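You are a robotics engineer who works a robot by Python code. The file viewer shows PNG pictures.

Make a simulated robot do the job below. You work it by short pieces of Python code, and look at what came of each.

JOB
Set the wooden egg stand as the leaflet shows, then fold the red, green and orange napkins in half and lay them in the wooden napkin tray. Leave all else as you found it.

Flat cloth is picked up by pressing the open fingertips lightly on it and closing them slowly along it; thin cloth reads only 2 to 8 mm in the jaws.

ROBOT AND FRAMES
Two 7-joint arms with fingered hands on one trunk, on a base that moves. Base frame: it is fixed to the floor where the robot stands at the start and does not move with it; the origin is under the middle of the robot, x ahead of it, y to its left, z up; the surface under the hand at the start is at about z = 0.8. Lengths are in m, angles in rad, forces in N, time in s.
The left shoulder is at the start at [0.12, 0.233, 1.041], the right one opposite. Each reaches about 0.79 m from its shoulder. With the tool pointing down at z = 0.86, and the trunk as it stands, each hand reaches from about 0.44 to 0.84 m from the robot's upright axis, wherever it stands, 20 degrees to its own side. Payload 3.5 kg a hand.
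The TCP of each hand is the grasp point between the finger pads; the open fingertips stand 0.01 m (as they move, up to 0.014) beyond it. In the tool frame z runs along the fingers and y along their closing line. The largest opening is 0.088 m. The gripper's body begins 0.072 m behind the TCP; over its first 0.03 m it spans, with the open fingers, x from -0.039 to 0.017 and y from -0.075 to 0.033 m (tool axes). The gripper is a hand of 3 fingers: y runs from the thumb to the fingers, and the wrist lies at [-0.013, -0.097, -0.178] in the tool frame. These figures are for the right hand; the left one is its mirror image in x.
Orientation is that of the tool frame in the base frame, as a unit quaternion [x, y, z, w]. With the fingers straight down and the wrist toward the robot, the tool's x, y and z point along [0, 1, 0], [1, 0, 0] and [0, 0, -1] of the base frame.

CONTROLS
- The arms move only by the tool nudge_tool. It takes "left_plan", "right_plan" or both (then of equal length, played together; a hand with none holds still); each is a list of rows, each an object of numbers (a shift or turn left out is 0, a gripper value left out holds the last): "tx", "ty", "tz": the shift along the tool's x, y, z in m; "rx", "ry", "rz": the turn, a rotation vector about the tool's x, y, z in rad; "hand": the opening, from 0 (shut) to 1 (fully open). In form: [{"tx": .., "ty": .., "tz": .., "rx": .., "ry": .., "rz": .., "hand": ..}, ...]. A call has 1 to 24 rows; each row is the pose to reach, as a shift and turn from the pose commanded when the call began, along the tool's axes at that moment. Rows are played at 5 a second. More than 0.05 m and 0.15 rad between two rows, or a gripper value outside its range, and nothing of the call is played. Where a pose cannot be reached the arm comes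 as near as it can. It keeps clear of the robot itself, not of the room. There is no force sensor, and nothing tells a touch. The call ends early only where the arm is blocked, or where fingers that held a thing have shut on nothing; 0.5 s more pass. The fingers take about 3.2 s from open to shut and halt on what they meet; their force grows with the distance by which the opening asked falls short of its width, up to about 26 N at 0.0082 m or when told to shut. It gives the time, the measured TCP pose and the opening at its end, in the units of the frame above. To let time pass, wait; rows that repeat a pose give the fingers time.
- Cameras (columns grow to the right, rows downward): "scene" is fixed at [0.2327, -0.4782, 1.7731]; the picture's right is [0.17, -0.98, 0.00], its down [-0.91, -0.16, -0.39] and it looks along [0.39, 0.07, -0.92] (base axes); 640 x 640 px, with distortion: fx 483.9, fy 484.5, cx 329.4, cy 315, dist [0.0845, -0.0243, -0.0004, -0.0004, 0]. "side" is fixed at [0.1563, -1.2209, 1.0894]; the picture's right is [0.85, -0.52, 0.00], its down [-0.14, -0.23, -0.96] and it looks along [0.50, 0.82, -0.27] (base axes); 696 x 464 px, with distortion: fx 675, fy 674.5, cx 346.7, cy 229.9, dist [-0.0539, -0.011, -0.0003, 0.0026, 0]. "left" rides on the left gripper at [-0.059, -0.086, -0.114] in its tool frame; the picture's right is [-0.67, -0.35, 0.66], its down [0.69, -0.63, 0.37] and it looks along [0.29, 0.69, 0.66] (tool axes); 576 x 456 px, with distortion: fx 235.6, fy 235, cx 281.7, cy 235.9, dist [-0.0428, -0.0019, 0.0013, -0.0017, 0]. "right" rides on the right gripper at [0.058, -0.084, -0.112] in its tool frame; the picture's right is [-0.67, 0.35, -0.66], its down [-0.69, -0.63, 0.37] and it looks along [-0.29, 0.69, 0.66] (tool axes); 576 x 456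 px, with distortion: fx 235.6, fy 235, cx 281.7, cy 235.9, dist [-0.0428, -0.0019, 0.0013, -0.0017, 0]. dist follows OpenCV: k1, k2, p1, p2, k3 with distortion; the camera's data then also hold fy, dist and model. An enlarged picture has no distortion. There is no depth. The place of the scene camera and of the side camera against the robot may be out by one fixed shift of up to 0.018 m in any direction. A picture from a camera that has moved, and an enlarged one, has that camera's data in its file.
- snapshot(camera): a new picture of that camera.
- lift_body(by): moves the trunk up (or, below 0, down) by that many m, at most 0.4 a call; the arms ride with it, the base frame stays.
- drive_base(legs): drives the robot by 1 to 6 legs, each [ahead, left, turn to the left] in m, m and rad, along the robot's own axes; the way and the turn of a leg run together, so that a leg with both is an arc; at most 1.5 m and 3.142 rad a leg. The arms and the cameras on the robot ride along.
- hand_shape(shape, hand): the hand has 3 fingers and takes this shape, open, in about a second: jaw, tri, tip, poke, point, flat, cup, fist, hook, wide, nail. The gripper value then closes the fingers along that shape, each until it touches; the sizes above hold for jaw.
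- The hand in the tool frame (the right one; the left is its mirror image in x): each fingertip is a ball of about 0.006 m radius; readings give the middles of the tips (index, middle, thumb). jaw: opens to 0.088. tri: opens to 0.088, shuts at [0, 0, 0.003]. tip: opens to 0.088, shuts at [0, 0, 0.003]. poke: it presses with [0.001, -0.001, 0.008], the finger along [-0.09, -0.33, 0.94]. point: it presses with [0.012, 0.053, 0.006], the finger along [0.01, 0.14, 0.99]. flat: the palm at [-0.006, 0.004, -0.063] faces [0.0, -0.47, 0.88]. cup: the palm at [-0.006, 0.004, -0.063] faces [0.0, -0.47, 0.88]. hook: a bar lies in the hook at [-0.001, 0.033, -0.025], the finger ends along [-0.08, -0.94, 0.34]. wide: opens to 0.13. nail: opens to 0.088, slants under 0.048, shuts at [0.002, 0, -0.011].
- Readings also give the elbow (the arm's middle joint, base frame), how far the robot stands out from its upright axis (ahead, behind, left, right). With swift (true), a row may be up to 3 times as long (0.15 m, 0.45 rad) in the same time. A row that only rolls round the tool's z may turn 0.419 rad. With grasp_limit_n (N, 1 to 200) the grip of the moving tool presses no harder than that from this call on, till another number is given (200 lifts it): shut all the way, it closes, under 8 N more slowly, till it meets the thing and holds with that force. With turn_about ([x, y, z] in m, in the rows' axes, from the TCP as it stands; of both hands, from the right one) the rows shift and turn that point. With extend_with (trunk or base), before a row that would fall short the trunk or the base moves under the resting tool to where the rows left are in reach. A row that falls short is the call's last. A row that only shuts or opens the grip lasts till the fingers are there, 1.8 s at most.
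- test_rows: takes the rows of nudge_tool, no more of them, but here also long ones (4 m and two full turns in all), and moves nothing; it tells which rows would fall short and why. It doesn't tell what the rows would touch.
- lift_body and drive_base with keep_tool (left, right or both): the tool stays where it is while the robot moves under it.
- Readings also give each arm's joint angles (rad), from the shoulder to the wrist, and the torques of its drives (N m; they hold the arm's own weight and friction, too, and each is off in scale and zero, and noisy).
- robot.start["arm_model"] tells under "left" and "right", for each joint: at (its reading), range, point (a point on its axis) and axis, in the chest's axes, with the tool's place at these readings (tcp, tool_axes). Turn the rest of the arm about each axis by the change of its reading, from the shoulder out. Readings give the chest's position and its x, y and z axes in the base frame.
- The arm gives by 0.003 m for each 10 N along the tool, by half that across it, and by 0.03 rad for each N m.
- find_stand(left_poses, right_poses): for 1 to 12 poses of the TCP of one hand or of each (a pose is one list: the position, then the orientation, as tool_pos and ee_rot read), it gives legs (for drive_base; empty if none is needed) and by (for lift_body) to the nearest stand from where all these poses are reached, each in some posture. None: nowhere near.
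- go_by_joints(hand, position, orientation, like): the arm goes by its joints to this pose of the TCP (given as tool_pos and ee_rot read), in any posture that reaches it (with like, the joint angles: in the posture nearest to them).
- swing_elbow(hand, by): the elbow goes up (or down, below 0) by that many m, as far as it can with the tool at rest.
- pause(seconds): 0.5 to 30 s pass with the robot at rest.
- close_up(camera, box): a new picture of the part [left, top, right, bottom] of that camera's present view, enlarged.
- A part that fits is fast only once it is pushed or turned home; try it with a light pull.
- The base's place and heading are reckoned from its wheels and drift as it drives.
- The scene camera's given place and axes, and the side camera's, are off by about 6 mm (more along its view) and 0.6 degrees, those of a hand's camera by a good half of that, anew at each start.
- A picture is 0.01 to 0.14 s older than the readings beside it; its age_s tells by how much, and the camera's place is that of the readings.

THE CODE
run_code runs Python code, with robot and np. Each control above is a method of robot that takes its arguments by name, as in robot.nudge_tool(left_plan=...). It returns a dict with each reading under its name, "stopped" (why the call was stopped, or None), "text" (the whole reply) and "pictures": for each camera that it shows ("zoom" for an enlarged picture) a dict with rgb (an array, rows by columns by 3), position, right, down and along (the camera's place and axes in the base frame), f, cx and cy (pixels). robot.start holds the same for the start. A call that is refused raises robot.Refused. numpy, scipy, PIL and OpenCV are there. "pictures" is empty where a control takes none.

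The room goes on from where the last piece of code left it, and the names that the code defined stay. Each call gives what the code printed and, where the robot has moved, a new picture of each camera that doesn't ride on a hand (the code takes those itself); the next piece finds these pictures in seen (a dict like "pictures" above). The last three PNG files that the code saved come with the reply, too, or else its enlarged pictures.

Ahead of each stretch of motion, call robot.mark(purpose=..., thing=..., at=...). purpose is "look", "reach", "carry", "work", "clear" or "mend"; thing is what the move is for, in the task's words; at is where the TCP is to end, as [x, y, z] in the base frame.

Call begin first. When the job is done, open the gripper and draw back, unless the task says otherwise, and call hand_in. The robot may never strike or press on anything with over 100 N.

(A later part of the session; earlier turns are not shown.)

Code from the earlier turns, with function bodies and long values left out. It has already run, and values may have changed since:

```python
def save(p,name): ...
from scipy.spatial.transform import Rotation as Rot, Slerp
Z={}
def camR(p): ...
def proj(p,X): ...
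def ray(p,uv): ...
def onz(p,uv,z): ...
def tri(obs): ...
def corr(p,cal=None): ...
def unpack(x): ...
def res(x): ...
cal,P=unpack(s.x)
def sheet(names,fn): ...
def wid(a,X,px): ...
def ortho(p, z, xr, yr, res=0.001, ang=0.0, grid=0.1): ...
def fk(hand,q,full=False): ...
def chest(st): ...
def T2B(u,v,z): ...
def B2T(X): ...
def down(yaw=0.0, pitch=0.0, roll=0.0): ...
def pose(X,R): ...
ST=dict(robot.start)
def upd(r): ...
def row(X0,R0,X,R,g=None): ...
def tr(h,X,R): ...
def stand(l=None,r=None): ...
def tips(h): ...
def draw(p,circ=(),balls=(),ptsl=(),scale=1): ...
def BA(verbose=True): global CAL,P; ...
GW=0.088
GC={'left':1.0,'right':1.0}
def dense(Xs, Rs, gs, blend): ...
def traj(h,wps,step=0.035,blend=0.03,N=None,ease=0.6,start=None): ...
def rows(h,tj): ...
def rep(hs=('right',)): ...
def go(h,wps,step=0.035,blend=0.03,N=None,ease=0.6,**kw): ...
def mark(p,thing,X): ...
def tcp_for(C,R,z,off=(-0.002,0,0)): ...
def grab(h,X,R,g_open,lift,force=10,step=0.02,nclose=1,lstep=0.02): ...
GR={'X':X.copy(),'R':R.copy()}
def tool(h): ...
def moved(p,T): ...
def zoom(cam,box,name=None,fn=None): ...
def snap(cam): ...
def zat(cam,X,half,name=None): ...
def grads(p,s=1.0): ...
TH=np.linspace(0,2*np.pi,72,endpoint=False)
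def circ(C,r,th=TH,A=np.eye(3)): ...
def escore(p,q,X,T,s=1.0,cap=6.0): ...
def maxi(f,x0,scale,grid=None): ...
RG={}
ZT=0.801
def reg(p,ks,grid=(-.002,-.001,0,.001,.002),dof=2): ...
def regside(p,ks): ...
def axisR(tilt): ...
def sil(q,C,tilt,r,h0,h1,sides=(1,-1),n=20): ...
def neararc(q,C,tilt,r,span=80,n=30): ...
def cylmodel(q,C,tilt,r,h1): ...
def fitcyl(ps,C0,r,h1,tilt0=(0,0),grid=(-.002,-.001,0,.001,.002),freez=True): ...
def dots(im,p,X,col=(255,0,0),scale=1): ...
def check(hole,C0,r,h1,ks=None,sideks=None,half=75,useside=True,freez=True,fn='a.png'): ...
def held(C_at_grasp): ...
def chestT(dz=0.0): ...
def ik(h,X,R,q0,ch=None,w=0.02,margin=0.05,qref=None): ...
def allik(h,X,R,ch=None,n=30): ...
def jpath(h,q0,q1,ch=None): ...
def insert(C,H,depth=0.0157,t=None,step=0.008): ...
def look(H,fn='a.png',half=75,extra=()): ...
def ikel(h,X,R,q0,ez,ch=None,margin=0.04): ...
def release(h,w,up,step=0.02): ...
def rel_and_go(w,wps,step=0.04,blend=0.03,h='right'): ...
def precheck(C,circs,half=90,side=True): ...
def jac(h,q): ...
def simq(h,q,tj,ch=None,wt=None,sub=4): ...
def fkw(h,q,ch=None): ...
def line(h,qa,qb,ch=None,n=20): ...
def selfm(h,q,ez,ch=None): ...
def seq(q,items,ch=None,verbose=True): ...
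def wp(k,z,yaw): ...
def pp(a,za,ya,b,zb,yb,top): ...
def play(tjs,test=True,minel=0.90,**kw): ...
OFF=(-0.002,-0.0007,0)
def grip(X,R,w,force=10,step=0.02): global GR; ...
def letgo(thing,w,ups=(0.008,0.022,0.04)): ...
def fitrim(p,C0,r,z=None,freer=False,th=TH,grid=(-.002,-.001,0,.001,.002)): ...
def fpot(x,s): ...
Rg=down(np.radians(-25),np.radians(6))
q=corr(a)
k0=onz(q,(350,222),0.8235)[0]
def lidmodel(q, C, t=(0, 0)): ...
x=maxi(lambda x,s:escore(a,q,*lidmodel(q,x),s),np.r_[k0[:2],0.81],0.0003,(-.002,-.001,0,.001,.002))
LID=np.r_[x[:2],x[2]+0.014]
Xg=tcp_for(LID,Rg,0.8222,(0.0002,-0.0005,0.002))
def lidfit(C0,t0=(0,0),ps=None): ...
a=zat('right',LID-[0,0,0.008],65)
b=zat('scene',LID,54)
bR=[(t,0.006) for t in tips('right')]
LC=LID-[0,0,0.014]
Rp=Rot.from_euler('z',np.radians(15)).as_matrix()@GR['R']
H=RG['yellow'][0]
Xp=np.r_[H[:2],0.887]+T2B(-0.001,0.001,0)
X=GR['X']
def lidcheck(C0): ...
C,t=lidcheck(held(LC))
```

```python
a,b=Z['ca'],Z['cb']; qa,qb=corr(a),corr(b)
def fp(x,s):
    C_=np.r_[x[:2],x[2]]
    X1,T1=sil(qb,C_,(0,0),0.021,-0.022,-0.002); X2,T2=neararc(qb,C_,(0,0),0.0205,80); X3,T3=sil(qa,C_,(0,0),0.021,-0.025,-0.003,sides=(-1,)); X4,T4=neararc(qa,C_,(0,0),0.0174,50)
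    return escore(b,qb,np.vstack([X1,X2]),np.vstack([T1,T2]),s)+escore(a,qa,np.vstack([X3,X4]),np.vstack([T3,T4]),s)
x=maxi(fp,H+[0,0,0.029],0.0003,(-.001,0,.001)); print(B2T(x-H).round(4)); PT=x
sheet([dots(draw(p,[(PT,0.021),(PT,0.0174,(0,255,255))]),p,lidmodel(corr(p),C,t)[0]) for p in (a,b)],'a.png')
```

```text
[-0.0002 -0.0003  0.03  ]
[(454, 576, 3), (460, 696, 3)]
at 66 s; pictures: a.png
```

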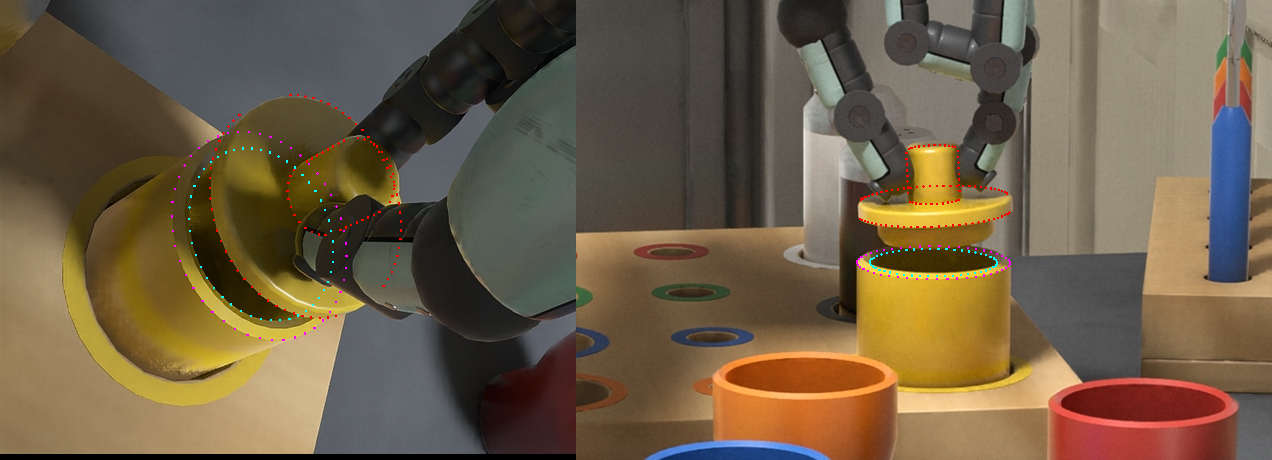

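```python
insert(C,PT+[0,0,0.0105],depth=0.0068,t=t,step=0.005)
look(H+[0,0,0.02],extra=[(PT+[0,0,0.004],0.021)])
```

```text
right uvz [0.7973 0.0162 0.873 ] yaw -9.6 tilt [ 0.064  0.001 -0.998] w 0.0118 q [ 1.95  1.69 -1.07  2.01  1.86 -1.94  1.98] elbow [ 0.567 -0.238  0.988]
stopped None t 67.0
[(454, 576, 3), (460, 696, 3)]
at 67 s; pictures: scene, side, a.png
```

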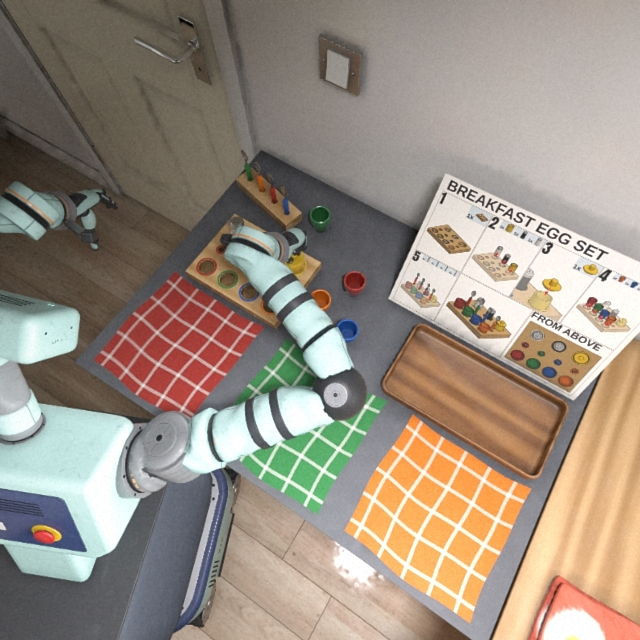

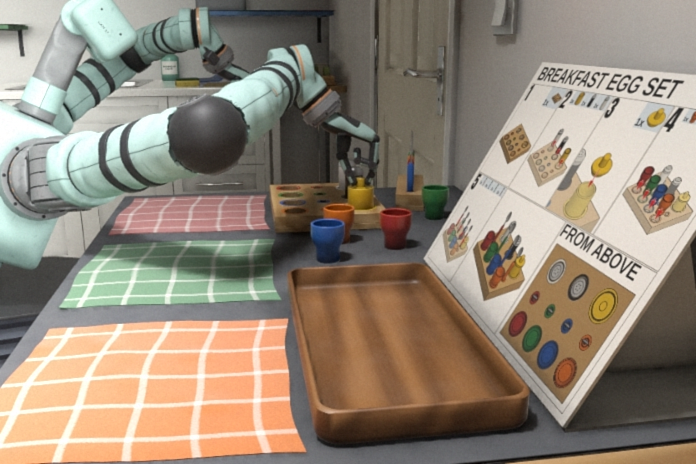

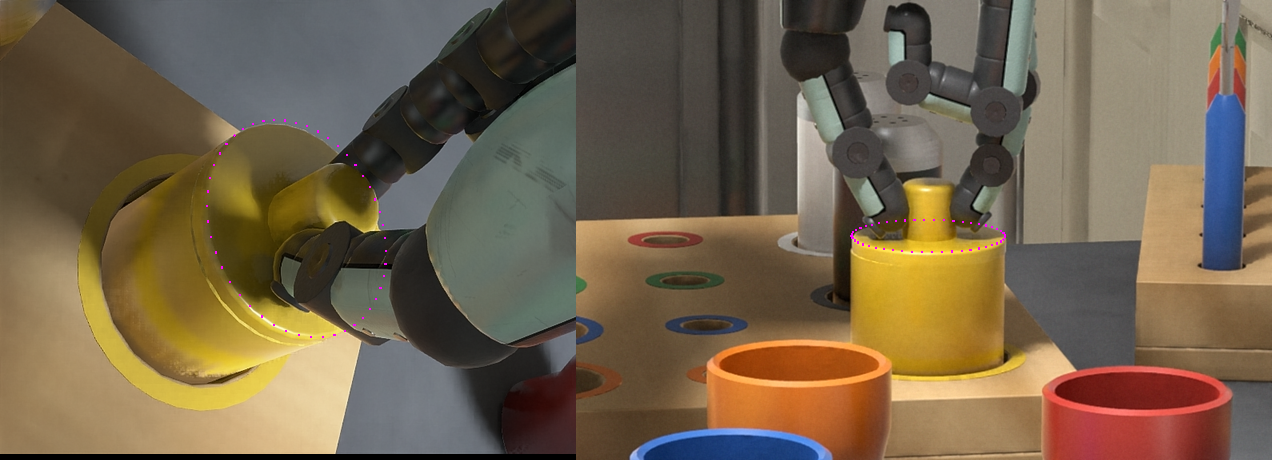

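```python
X,R=letgo('yellow lid',0.03,(0.006,0.016,0.03))
HS=T2B(-0.0009,0.0009,0)   # what the hand camera sees, less the map
Rg=down(np.radians(5)); Xg=tcp_for(P['cred']+HS,Rg,0.844,OFF)
mark('reach','red cup',Xg)
go('right',[(T2B(0.81,-0.04,0.912),None,0.06),(Xg+[0,0,0.04],Rg,0.088)],step=0.035,blend=0.04)
r=upd(robot.hand_shape(shape='jaw',hand='right')); GC['right']=1.0; print(ST['right_fingertips'],ST['t'])
def cupfit(C0,half=95):
    a=zat('right',C0-[0,0,0.01],half); q=corr(a); Z['pa']=a
    w=q['position']-C0; t0=np.arctan2(w[1],w[0])
    def model(x):
        C=np.r_[x[:2],x[2]]
        parts=[circ(C,0.0195),circ(C-[0,0,0.0007],0.023,t0+np.pi+np.linspace(-1.4,1.4,30)),neararc(q,np.r_[x[:2],ZT],(0,0),0.016,60,15)]
        return np.vstack([p[0] for p in parts]),np.vstack([p[1] for p in parts])
    x=maxi(lambda x,s:escore(a,q,*model(x),s),C0,0.0003,(-.002,-.001,0,.001,.002))
    print('cup',B2T(x).round(4),'moved',B2T(x-C0).round(4))
    sheet([dots(draw(a,[],[(t,0.006) for t in tips('right')]),a,model(x)[0])],'b.png')
    return x
CUP=cupfit(P['cred']+HS)
```

```text
right uvz [0.7968 0.0163 0.9029] yaw -9.6 tilt [ 0.062  0.002 -0.998] w 0.0312 q [ 2.01  1.67 -1.05  1.96  1.94 -2.04  1.97] elbow [ 0.57  -0.232  0.994]
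stopped None t 69.2
right uvz [ 0.8268 -0.1187  0.8836] yaw 4.7 tilt [ 0.003  0.005 -1.   ] w 0.0806 q [ 1.8   2.02 -1.07  1.77  1.97 -1.44  1.03] elbow [ 0.49  -0.293  1.003]
stopped None t 70.9
[[0.0054, 0.0461, 0.0036], [-0.0092, 0.0441, 0.004], [-0.0008, -0.0502, 0.0006]] 72.0
cup [ 0.8263 -0.1191  0.8525] moved [0.0002 0.0015 0.0003]
[(454, 576, 3)]
at 72 s; pictures: scene, side, b.png
```

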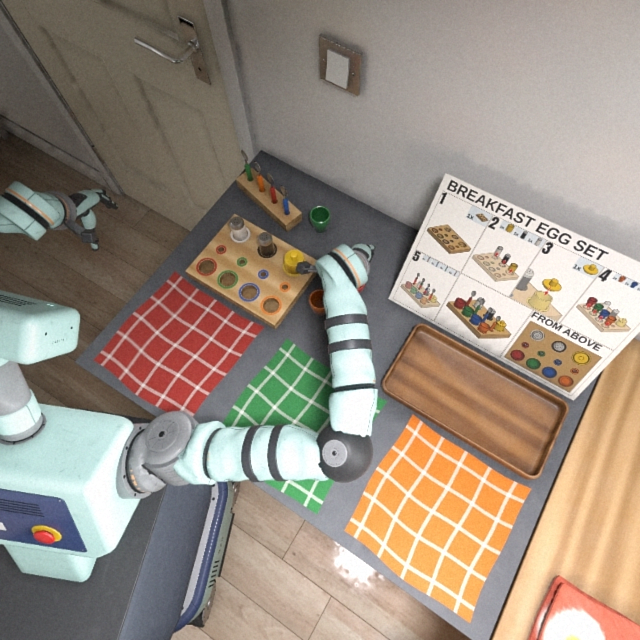

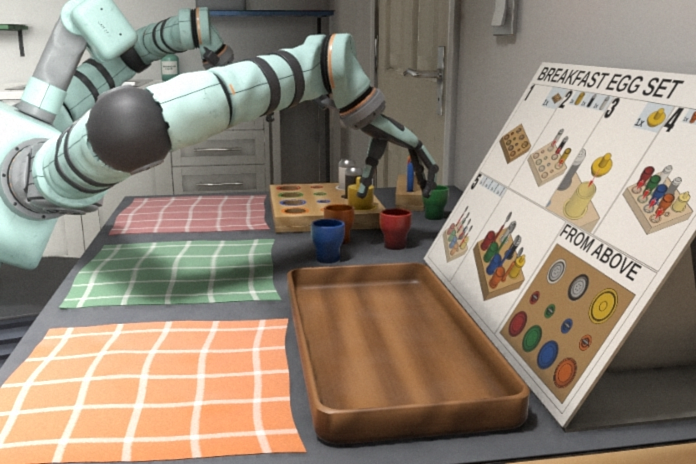

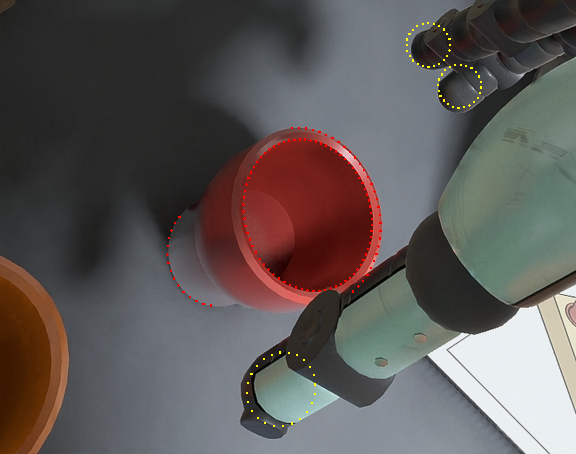

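```python
def cup_carry(CUP,Rg,hole,yaw,via,top=0.91,thing=None):
    Xg=tcp_for(CUP,Rg,0.8455,(-0.0015,-0.0007,0))
    grip(Xg,Rg,0.062,force=8,step=0.015)
    assert 0.034<ST['right_gripper_width']<0.05
    Rp=down(np.radians(yaw)); Xp=tcp_for(RG[hole][0]+HS,Rp,GR['X'][2]+0.0267+0.007,(-0.0015,-0.0007,0))
    mark('carry',hole+' cup',Xp-[0,0,0.023])
    X=GR['X']
    go('right',[(np.r_[X[:2],top-0.003],Rg)]+[(T2B(u,v,top),down(np.radians(y))) for u,v,y in via]+[(np.r_[Xp[:2],top-0.008],Rp),(Xp,Rp)],step=0.035,blend=0.025)
    return cupcheck(hole,held(np.r_[CUP[:2],ZT]))
def cupmodel(q,C,t,side=False):
    A=axisR(t); up=A[:,2]
    parts=[neararc(q,C,t,0.016,80 if side else 70),circ(C+up*0.0515,0.0195,TH[::2],A)]
    if side: parts+=[sil(q,C,t,0.016,0.001,0.014,n=14),sil(q,C,t,0.0228,0.040,0.05,n=8)]
    return np.vstack([p[0] for p in parts]),np.vstack([p[1] for p in parts])
def cupcheck(hole,C0):
    H=RG[hole][0]
    a=zat('right',H+[0,0,0.025],85); b=zat('side',H+[0,0,0.02],58)
    a,da=reg(a,[hole]); b,db=regside(b,[hole,'s'+hole]); qa,qb=corr(a),corr(b)
    f=lambda x,s: escore(a,qa,*cupmodel(qa,x[:3],x[3:]),s)+escore(b,qb,*cupmodel(qb,x[:3],x[3:],True),s)
    x=maxi(f,np.r_[C0-HS,0,0],[.0003]*3+[.01]*2,(-.002,-.001,0,.001,.002)); C,t=x[:3],x[3:]
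    print('cam shifts',B2T(da).round(4),B2T(db).round(4)); print('foot-hole uvz',B2T(C-H).round(4),'tilt deg',np.degrees(B2T(np.r_[t,0])[:2]).round(1))
    sheet([dots(draw(a,[RG[hole]]),a,cupmodel(qa,C,t)[0]),dots(draw(b,[RG[hole]]),b,cupmodel(qb,C,t,True)[0])],'a.png'); Z['ca'],Z['cb']=a,b
    return C,t
C,t=cup_carry(CUP,Rg,'red',20,[(0.735,-0.01,10)])
```

```text
right uvz [ 0.8263 -0.1176  0.8454] yaw 5.1 tilt [-0.007 -0.    -1.   ] w 0.0378 q [ 1.74  2.04 -1.13  1.82  1.9  -1.29  1.02] elbow [ 0.486 -0.295  1.002]
stopped None t 75.1
[[0.0054, 0.0228, 0.0018], [-0.0094, 0.0236, 0.0029], [-0.0003, -0.028, 0.003]]
right uvz [0.6902 0.1836 0.8783] yaw 20.1 tilt [ 0.007 -0.003 -1.   ] w 0.037 q [ 2.13  1.32 -1.08  2.13  2.   -1.99  1.99] elbow [ 0.625 -0.141  0.996]
stopped None t 78.7
cam shifts [-0.0005  0.0009  0.    ] [-0.0002  0.     -0.    ]
foot-hole uvz [-0.0013  0.0002  0.0061] tilt deg [-1.8  0.9]
[(454, 576, 3), (460, 696, 3)]
at 79 s; pictures: scene, side, a.png
```

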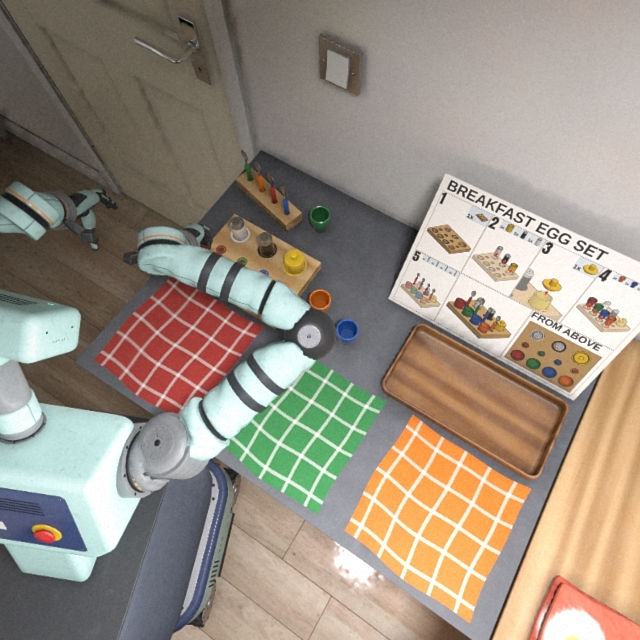

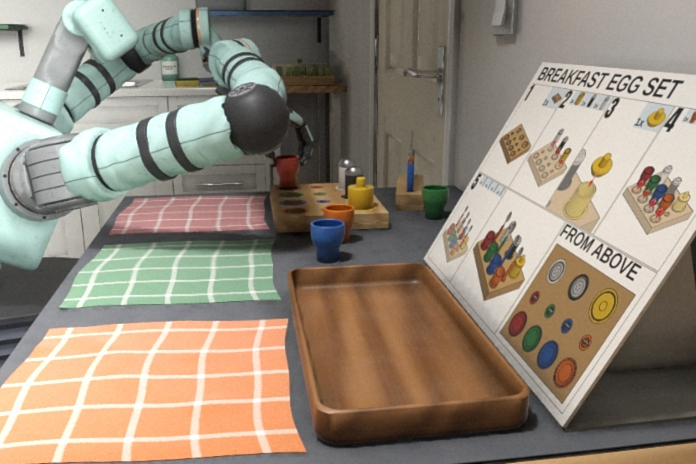

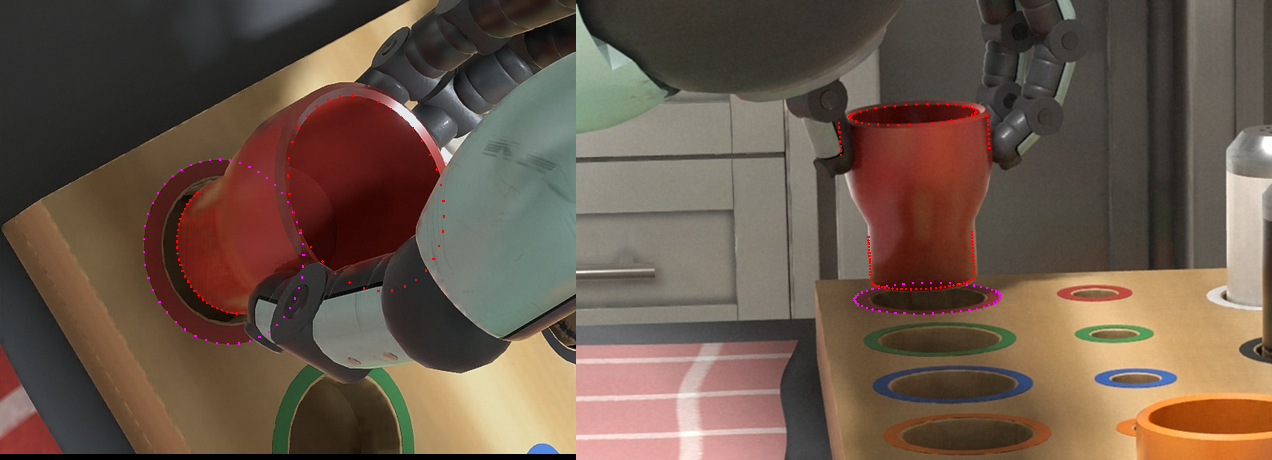

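```python
insert(C,RG['red'][0],depth=0.016,t=t)
look(RG['red'][0],extra=[(RG['red'][0]+[0,0,0.0515-0.016],0.0195)])
```

```text
right uvz [0.6929 0.1827 0.8566] yaw 20.1 tilt [-0.022  0.009 -1.   ] w 0.037 q [ 2.06  1.33 -1.07  2.14  1.95 -1.93  1.97] elbow [ 0.626 -0.147  0.983]
stopped None t 80.1
[(454, 576, 3), (460, 696, 3)]
at 80 s; pictures: scene, side, a.png
```

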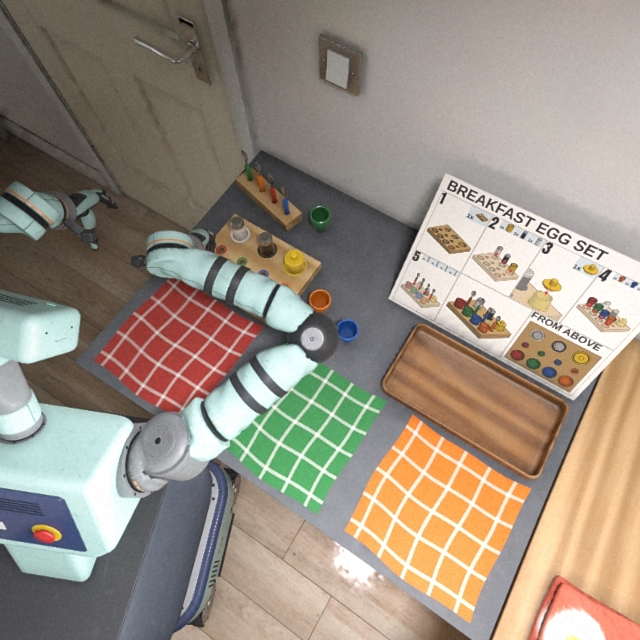

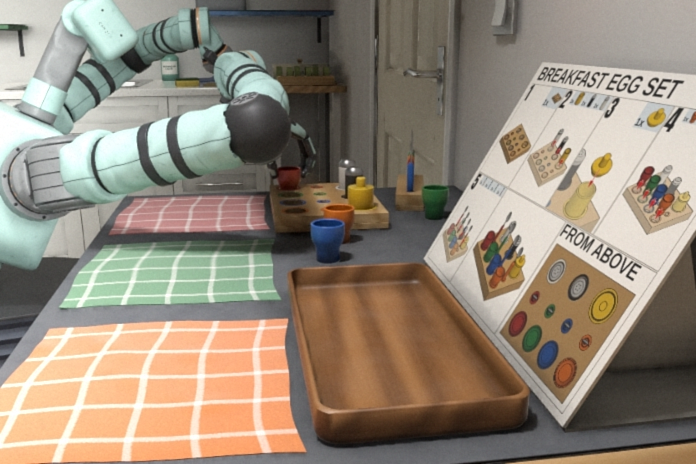

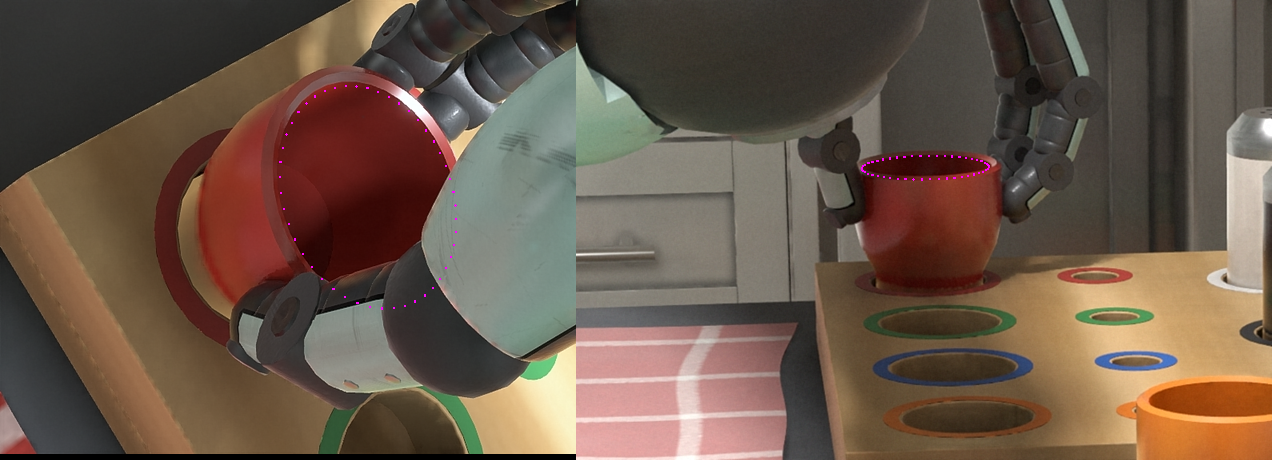

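```python
X,R=letgo('red cup',0.062,(0.008,0.022,0.04))
Rg=down(np.radians(3)); Xg=tcp_for(P['cgreen']+HS,Rg,0.8455,OFF)
mark('reach','green cup',Xg)
go('right',[(T2B(0.71,0.15,0.915),None),(T2B(0.81,0.045,0.915),down(np.radians(8)),0.066),(Xg+T2B(-0.015,0,0.06),Rg,0.066),(Xg+[0,0,0.035],Rg,0.066)],step=0.04,blend=0.04)
CUP=cupfit(P['cgreen']+HS)
zoom('right',[100,0,380,222],'R_sp2','a.png')
```

```text
right uvz [0.6929 0.1827 0.8959] yaw 20.1 tilt [-0.024  0.01  -1.   ] w 0.0627 q [ 2.16  1.33 -1.07  2.08  2.06 -2.    1.95] elbow [ 0.622 -0.143  1.002]
stopped None t 82.5
right uvz [0.9288 0.0354 0.8798] yaw 3.1 tilt [-0.002  0.001 -1.   ] w 0.0657 q [ 1.92  1.36 -0.97  1.31  1.73 -1.73  1.26] elbow [ 0.625 -0.162  0.962]
stopped None t 85.2
cup [0.9275 0.0355 0.8525] moved [-0.0003  0.0015  0.0006]
[(454, 576, 3)]
at 85 s; pictures: scene, side, b.png, a.png
```

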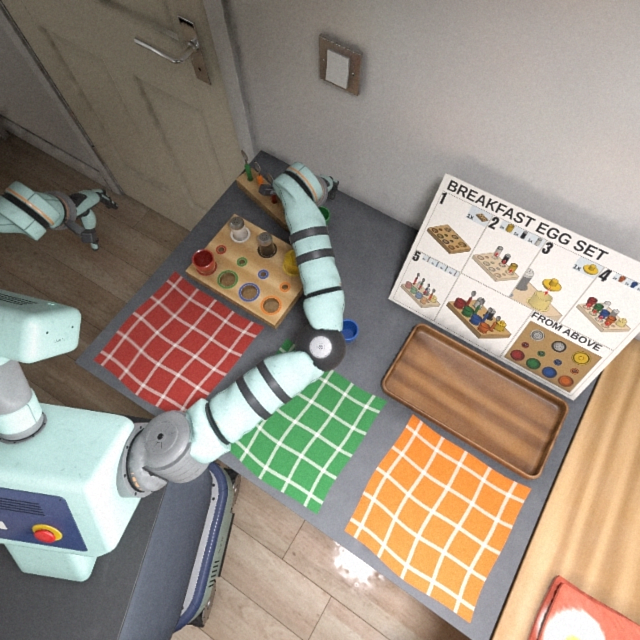

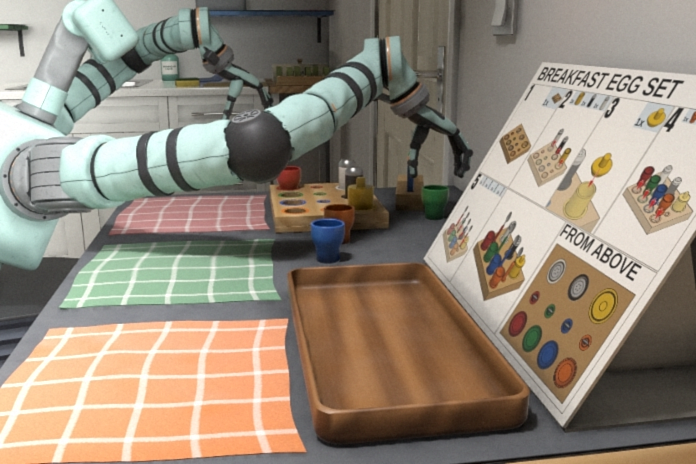

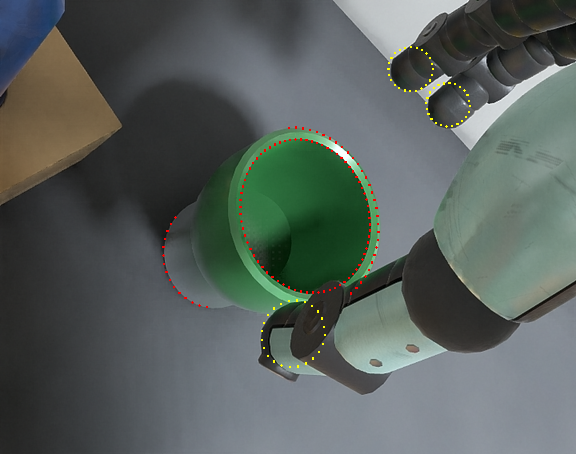

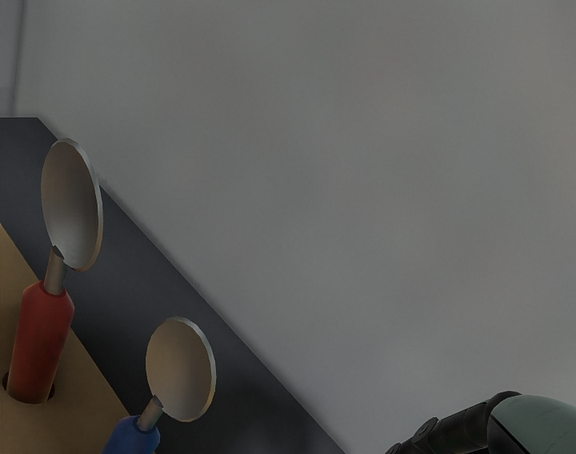

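```python
C,t=cup_carry(CUP,Rg,'green',15,[(0.80,0.08,8)],top=0.942)
```

```text
right uvz [0.9281 0.0376 0.8448] yaw 3.1 tilt [-0.002  0.001 -1.   ] w 0.0376 q [ 1.84  1.38 -0.98  1.37  1.68 -1.65  1.27] elbow [ 0.623 -0.169  0.949]
stopped None t 88.6
[[0.0053, 0.0201, 0.0031], [-0.0093, 0.0209, 0.0032], [0.0, -0.0309, 0.0013]]
right uvz [0.6907 0.1257 0.8791] yaw 14.7 tilt [ 0.001  0.002 -1.   ] w 0.0359 q [ 2.08  1.51 -1.03  2.23  2.06 -1.99  2.  ] elbow [ 0.599 -0.193  0.996]
stopped None t 92.1
cam shifts [-0.0003  0.0009  0.    ] [-0.0002  0.      0.    ]
foot-hole uvz [-0.0027  0.0027  0.007 ] tilt deg [-1.7 -2.5]
[(454, 576, 3), (460, 696, 3)]
at 92 s; pictures: scene, side, a.png
```

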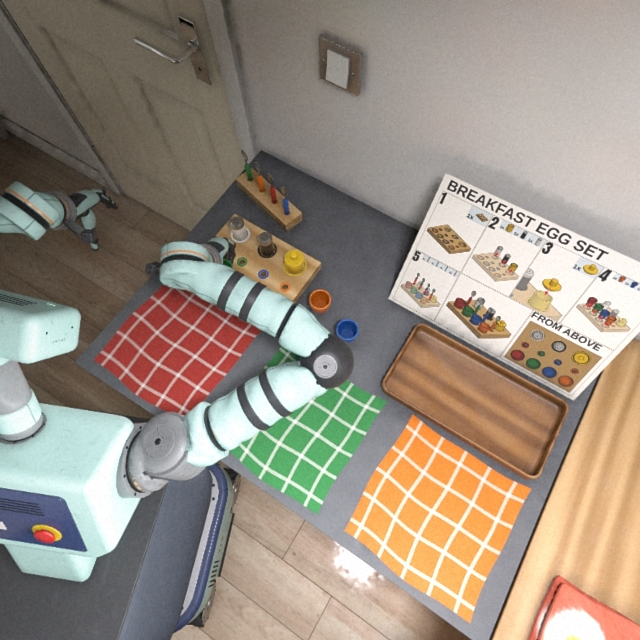

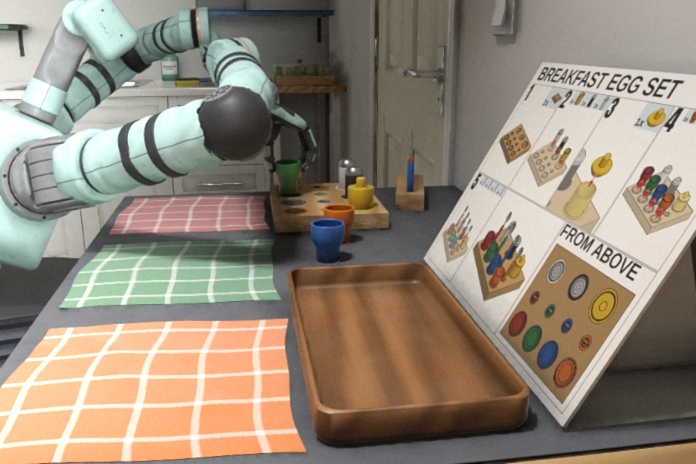

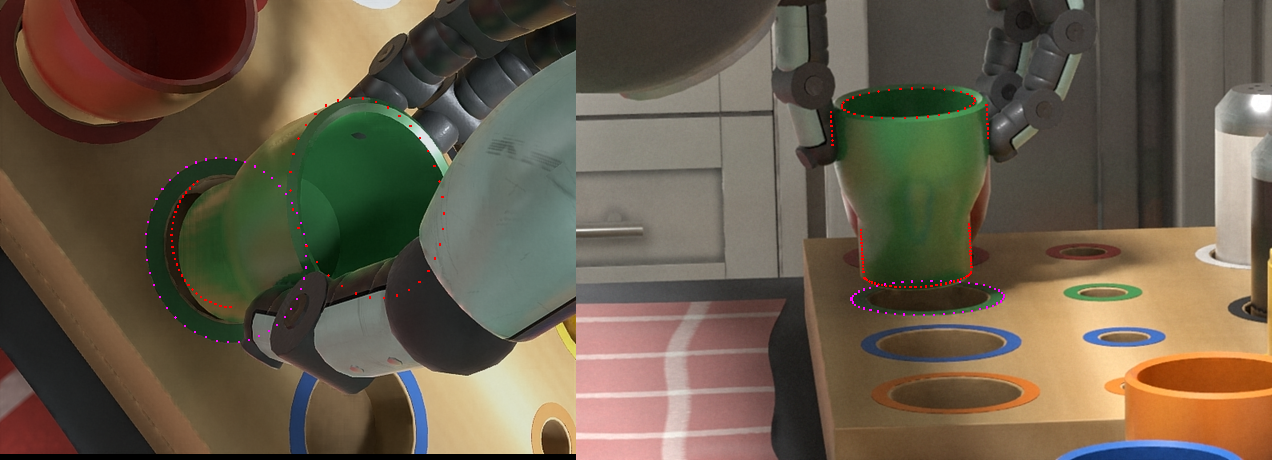

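```python
def cupmodel(q,C,t,side=False):
    A=axisR(t); up=A[:,2]
    parts=[neararc(q,C,t,0.016,80 if side else 70),circ(C+up*0.0515,0.0195,TH[::2],A)]
    if side: parts+=[sil(q,C,t,0.016,0.001,0.014,n=14),sil(q,C,t,0.0228,0.040,0.05,n=8)]
    else:
        w=A.T@(q['position']-C); t0=np.arctan2(w[1],w[0]); parts+=[circ(C+up*0.0508,0.023,t0+np.pi+np.linspace(-1.5,1.5,24),A)]
    return np.vstack([p[0] for p in parts]),np.vstack([p[1] for p in parts])
def cuprefit(hole,C0):
    a,b=Z['ca'],Z['cb']; qa,qb=corr(a),corr(b); H=RG[hole][0]
    f=lambda x,s: escore(a,qa,*cupmodel(qa,x[:3],x[3:]),s)+escore(b,qb,*cupmodel(qb,x[:3],x[3:],True),s)
    sol=[]
    for du in (-.003,0,.003):
        for dv in (-.003,0,.003):
            x=maxi(f,np.r_[C0+T2B(du,dv,0),0,0],[.0004]*3+[.015]*2,(-.001,0,.001)); sol.append((f(x,1.0),x))
    sol.sort(key=lambda s:-s[0]); print([round(s[0]) for s in sol]); x=sol[0][1]; C,t=x[:3],x[3:]
    print('foot-hole uvz',B2T(C-H).round(4),'tilt deg',np.degrees(B2T(np.r_[t,0])[:2]).round(1))
    sheet([dots(draw(a,[RG[hole]]),a,cupmodel(qa,C,t)[0]),dots(draw(b,[RG[hole]]),b,cupmodel(qb,C,t,True)[0])],'a.png')
    return C,t
def cupcheck(hole,C0):
    H=RG[hole][0]
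    a=zat('right',H+[0,0,0.025],85); b=zat('side',H+[0,0,0.02],58)
    a,da=reg(a,[hole]); b,db=regside(b,[hole,'s'+hole]); Z['ca'],Z['cb']=a,b; print('cam shifts',B2T(da).round(4),B2T(db).round(4))
    return cuprefit(hole,C0-HS)
C,t=cuprefit('green',held(np.r_[CUP[:2],ZT])-HS)
```

```text
[754, 754, 706, 704, 626, 597, 572, 323, 309]
foot-hole uvz [-0.0039 -0.0004  0.0076] tilt deg [-0.8 -2.3]
[(454, 576, 3), (460, 696, 3)]
at 92 s; pictures: a.png
```

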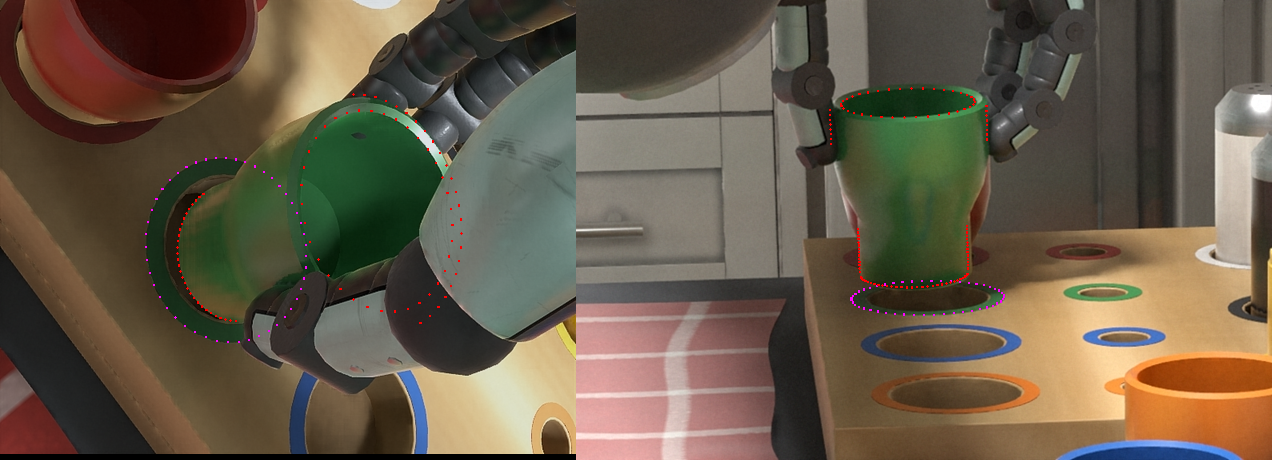

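```python
insert(C+T2B(0.0005,0,0),RG['green'][0],depth=0.016,t=t)
look(RG['green'][0],extra=[(RG['green'][0]+[0,0,0.0515-0.016],0.0195)])
```

```text
right uvz [0.6948 0.1279 0.8559] yaw 14.6 tilt [-0.01  -0.039 -0.999] w 0.0361 q [ 2.04  1.48 -1.06  2.23  2.01 -1.99  2.01] elbow [ 0.606 -0.186  0.988]
stopped None t 93.7
[(454, 576, 3), (460, 696, 3)]
at 94 s; pictures: scene, side, a.png
```

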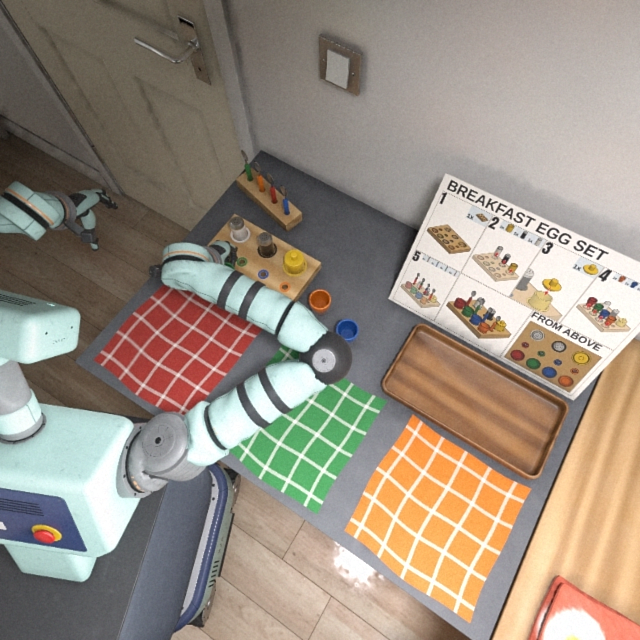

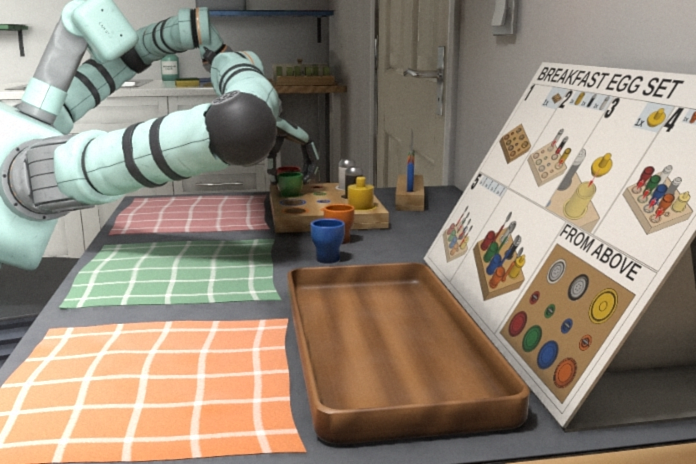

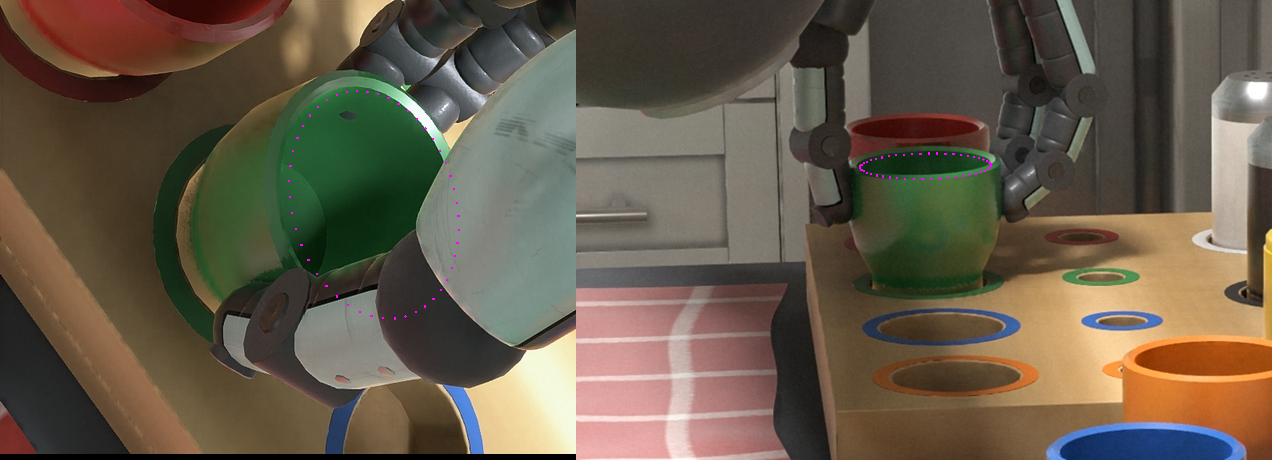

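```python
HS=T2B(-0.0007,0.0012,0)
X,R=letgo('green cup',0.062,(0.008,0.022,0.038))
Rg=down(np.radians(-5)); Xg=tcp_for(P['cblue']+HS,Rg,0.8455,OFF)
mark('reach','blue cup',Xg)
go('right',[(T2B(0.70,0.08,0.905),None),(Xg+T2B(0,0.03,0.055),Rg,0.066),(Xg+[0,0,0.035],Rg,0.066)],step=0.04,blend=0.04)
CUP=cupfit(P['cblue']+HS)
```

```text
right uvz [0.6946 0.1276 0.8929] yaw 14.7 tilt [-0.01  -0.039 -0.999] w 0.0631 q [ 2.14  1.47 -1.06  2.16  2.13 -2.07  2.  ] elbow [ 0.603 -0.181  1.003]
stopped None t 95.9
right uvz [ 0.7236 -0.1644  0.8806] yaw -4.6 tilt [ 0.001  0.002 -1.   ] w 0.0665 q [ 2.    2.37 -1.24  2.13  2.   -1.52  1.24] elbow [ 0.388 -0.326  0.999]
stopped None t 98.3
cup [ 0.7221 -0.1647  0.8526] moved [ 0.0004  0.0011 -0.    ]
[(454, 576, 3)]
at 98 s; pictures: scene, side, b.png
```

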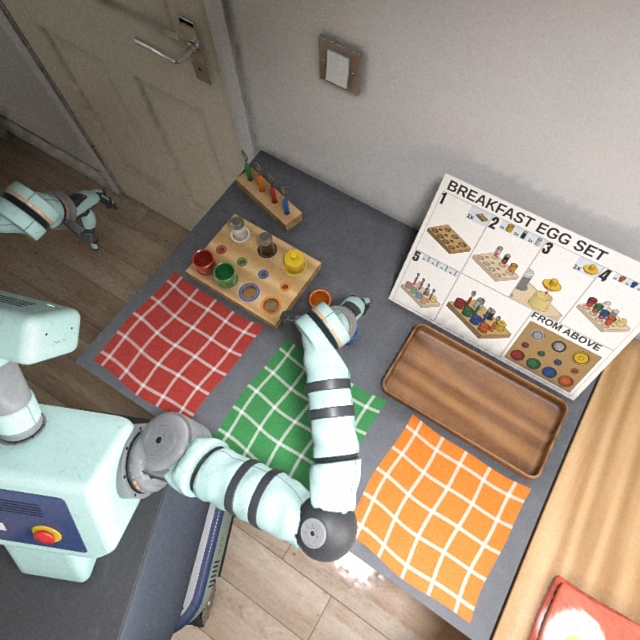

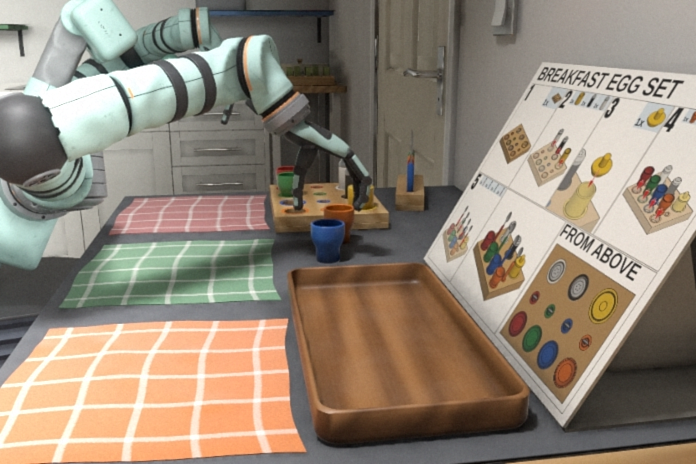

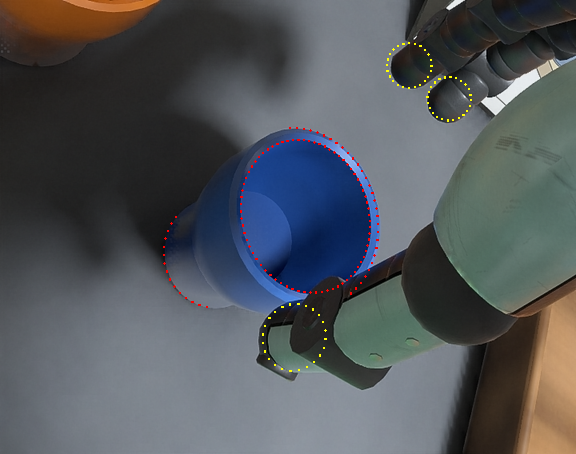

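```python
C,t=cup_carry(CUP,Rg,'blue',10,[(0.70,-0.05,3)],top=0.912)
```

```text
right uvz [ 0.7224 -0.1628  0.8457] yaw -5.1 tilt [-0.002  0.001 -1.   ] w 0.0386 q [ 2.    2.39 -1.35  2.2   1.88 -1.41  1.26] elbow [ 0.383 -0.328  0.996]
stopped None t 101.1
[[0.0049, 0.0236, 0.003], [-0.0091, 0.0236, 0.0033], [-0.0003, -0.0286, 0.0032]]
right uvz [0.6911 0.0675 0.8783] yaw 9.8 tilt [-0.007 -0.001 -1.   ] w 0.0376 q [ 1.98  1.7  -0.94  2.29  2.09 -1.96  1.95] elbow [ 0.562 -0.24   0.994]
stopped None t 103.9
cam shifts [-0.0004  0.0008  0.    ] [-0.0003  0.0001  0.0001]
[837, 837, 837, 837, 836, 709, 709, 658, 651]
foot-hole uvz [-0.0004  0.0003  0.0057] tilt deg [-0.7 -0.6]
[(454, 576, 3), (460, 696, 3)]
at 104 s; pictures: scene, side, a.png
```

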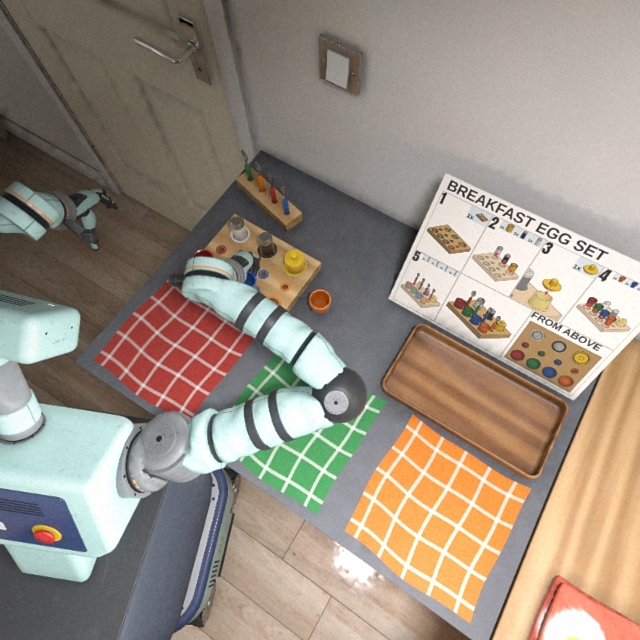

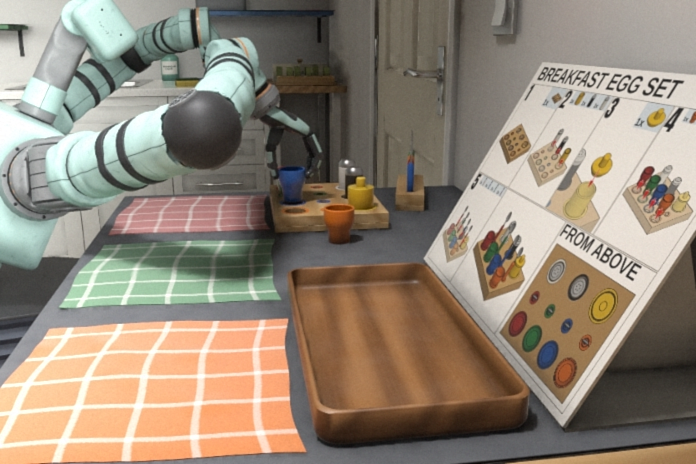

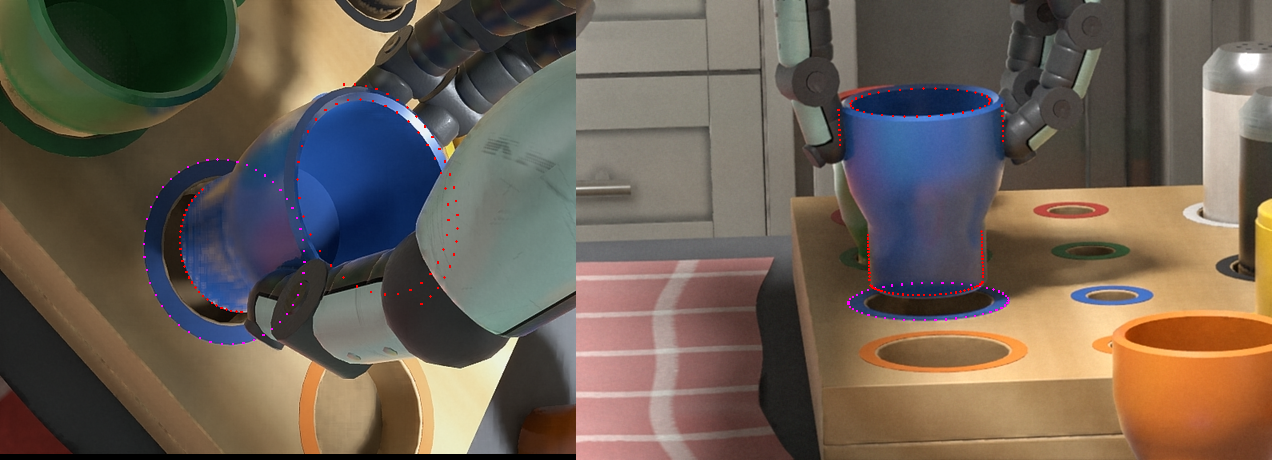

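```python
insert(C+T2B(0.0003,0,0),RG['blue'][0],depth=0.0163)
look(RG['blue'][0],extra=[(RG['blue'][0]+[0,0,0.0515-0.016],0.0195)])
```

```text
right uvz [0.6922 0.0669 0.8575] yaw 9.8 tilt [-0.005 -0.002 -1.   ] w 0.0376 q [ 1.92  1.72 -0.95  2.33  2.01 -1.89  1.94] elbow [ 0.56  -0.244  0.99 ]
stopped None t 105.5
[(454, 576, 3), (460, 696, 3)]
at 106 s; pictures: scene, side, a.png
```

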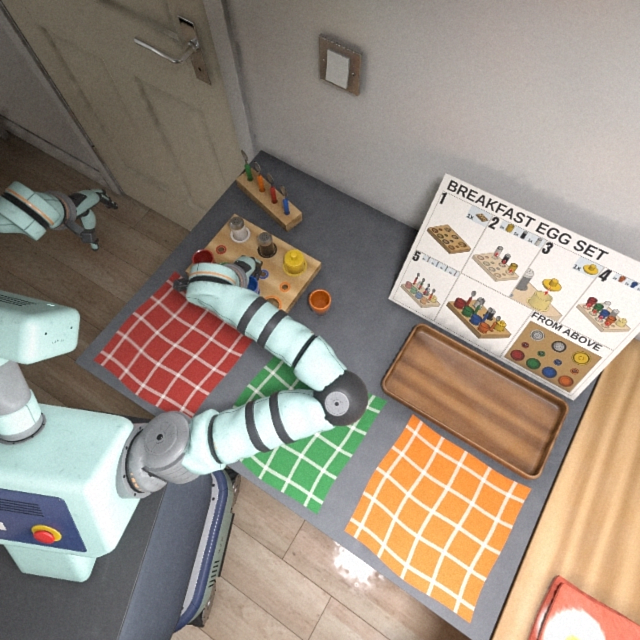

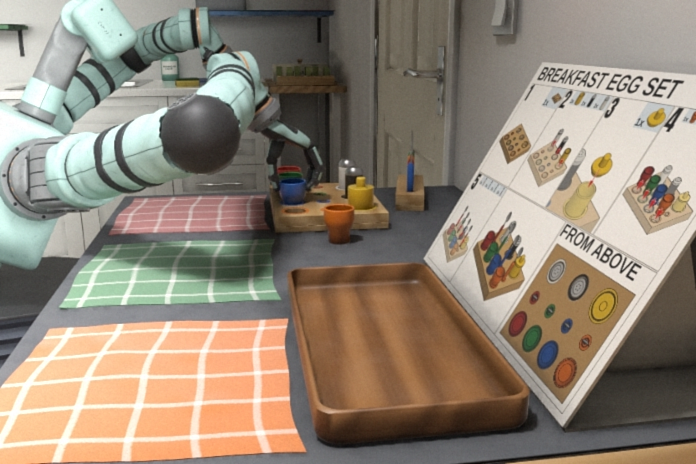

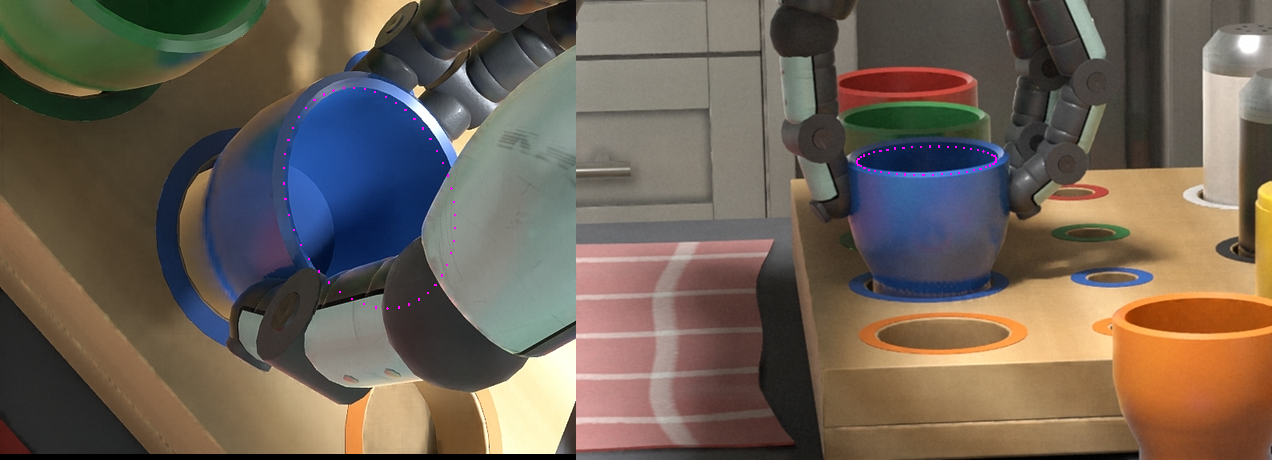

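```python
X,R=letgo('blue cup',0.062,(0.008,0.022,0.038))
Rg=down(np.radians(3)); Xg=tcp_for(P['corange']+HS+T2B(0,0.001,0),Rg,0.8455,OFF)
mark('reach','orange cup',Xg)
go('right',[(T2B(0.70,0.03,0.903),None),(Xg+T2B(-0.005,0.015,0.052),Rg,0.066),(Xg+[0,0,0.035],Rg,0.066)],step=0.035,blend=0.04)
CUP=cupfit(P['corange']+HS)
```

```text
right uvz [0.6915 0.0667 0.8946] yaw 9.8 tilt [-0.007 -0.001 -1.   ] w 0.0614 q [ 2.01  1.7  -0.92  2.26  2.15 -2.01  1.95] elbow [ 0.563 -0.239  0.998]
stopped None t 107.9
right uvz [ 0.7502 -0.0785  0.8813] yaw 3.1 tilt [ 0.009 -0.001 -1.   ] w 0.065 q [ 1.81  2.14 -1.01  2.12  1.98 -1.52  1.35] elbow [ 0.456 -0.305  1.012]
stopped None t 109.6
cup [ 0.7492 -0.0802  0.8525] moved [0.     0.0006 0.0002]
[(454, 576, 3)]
at 110 s; pictures: scene, side, b.png
```

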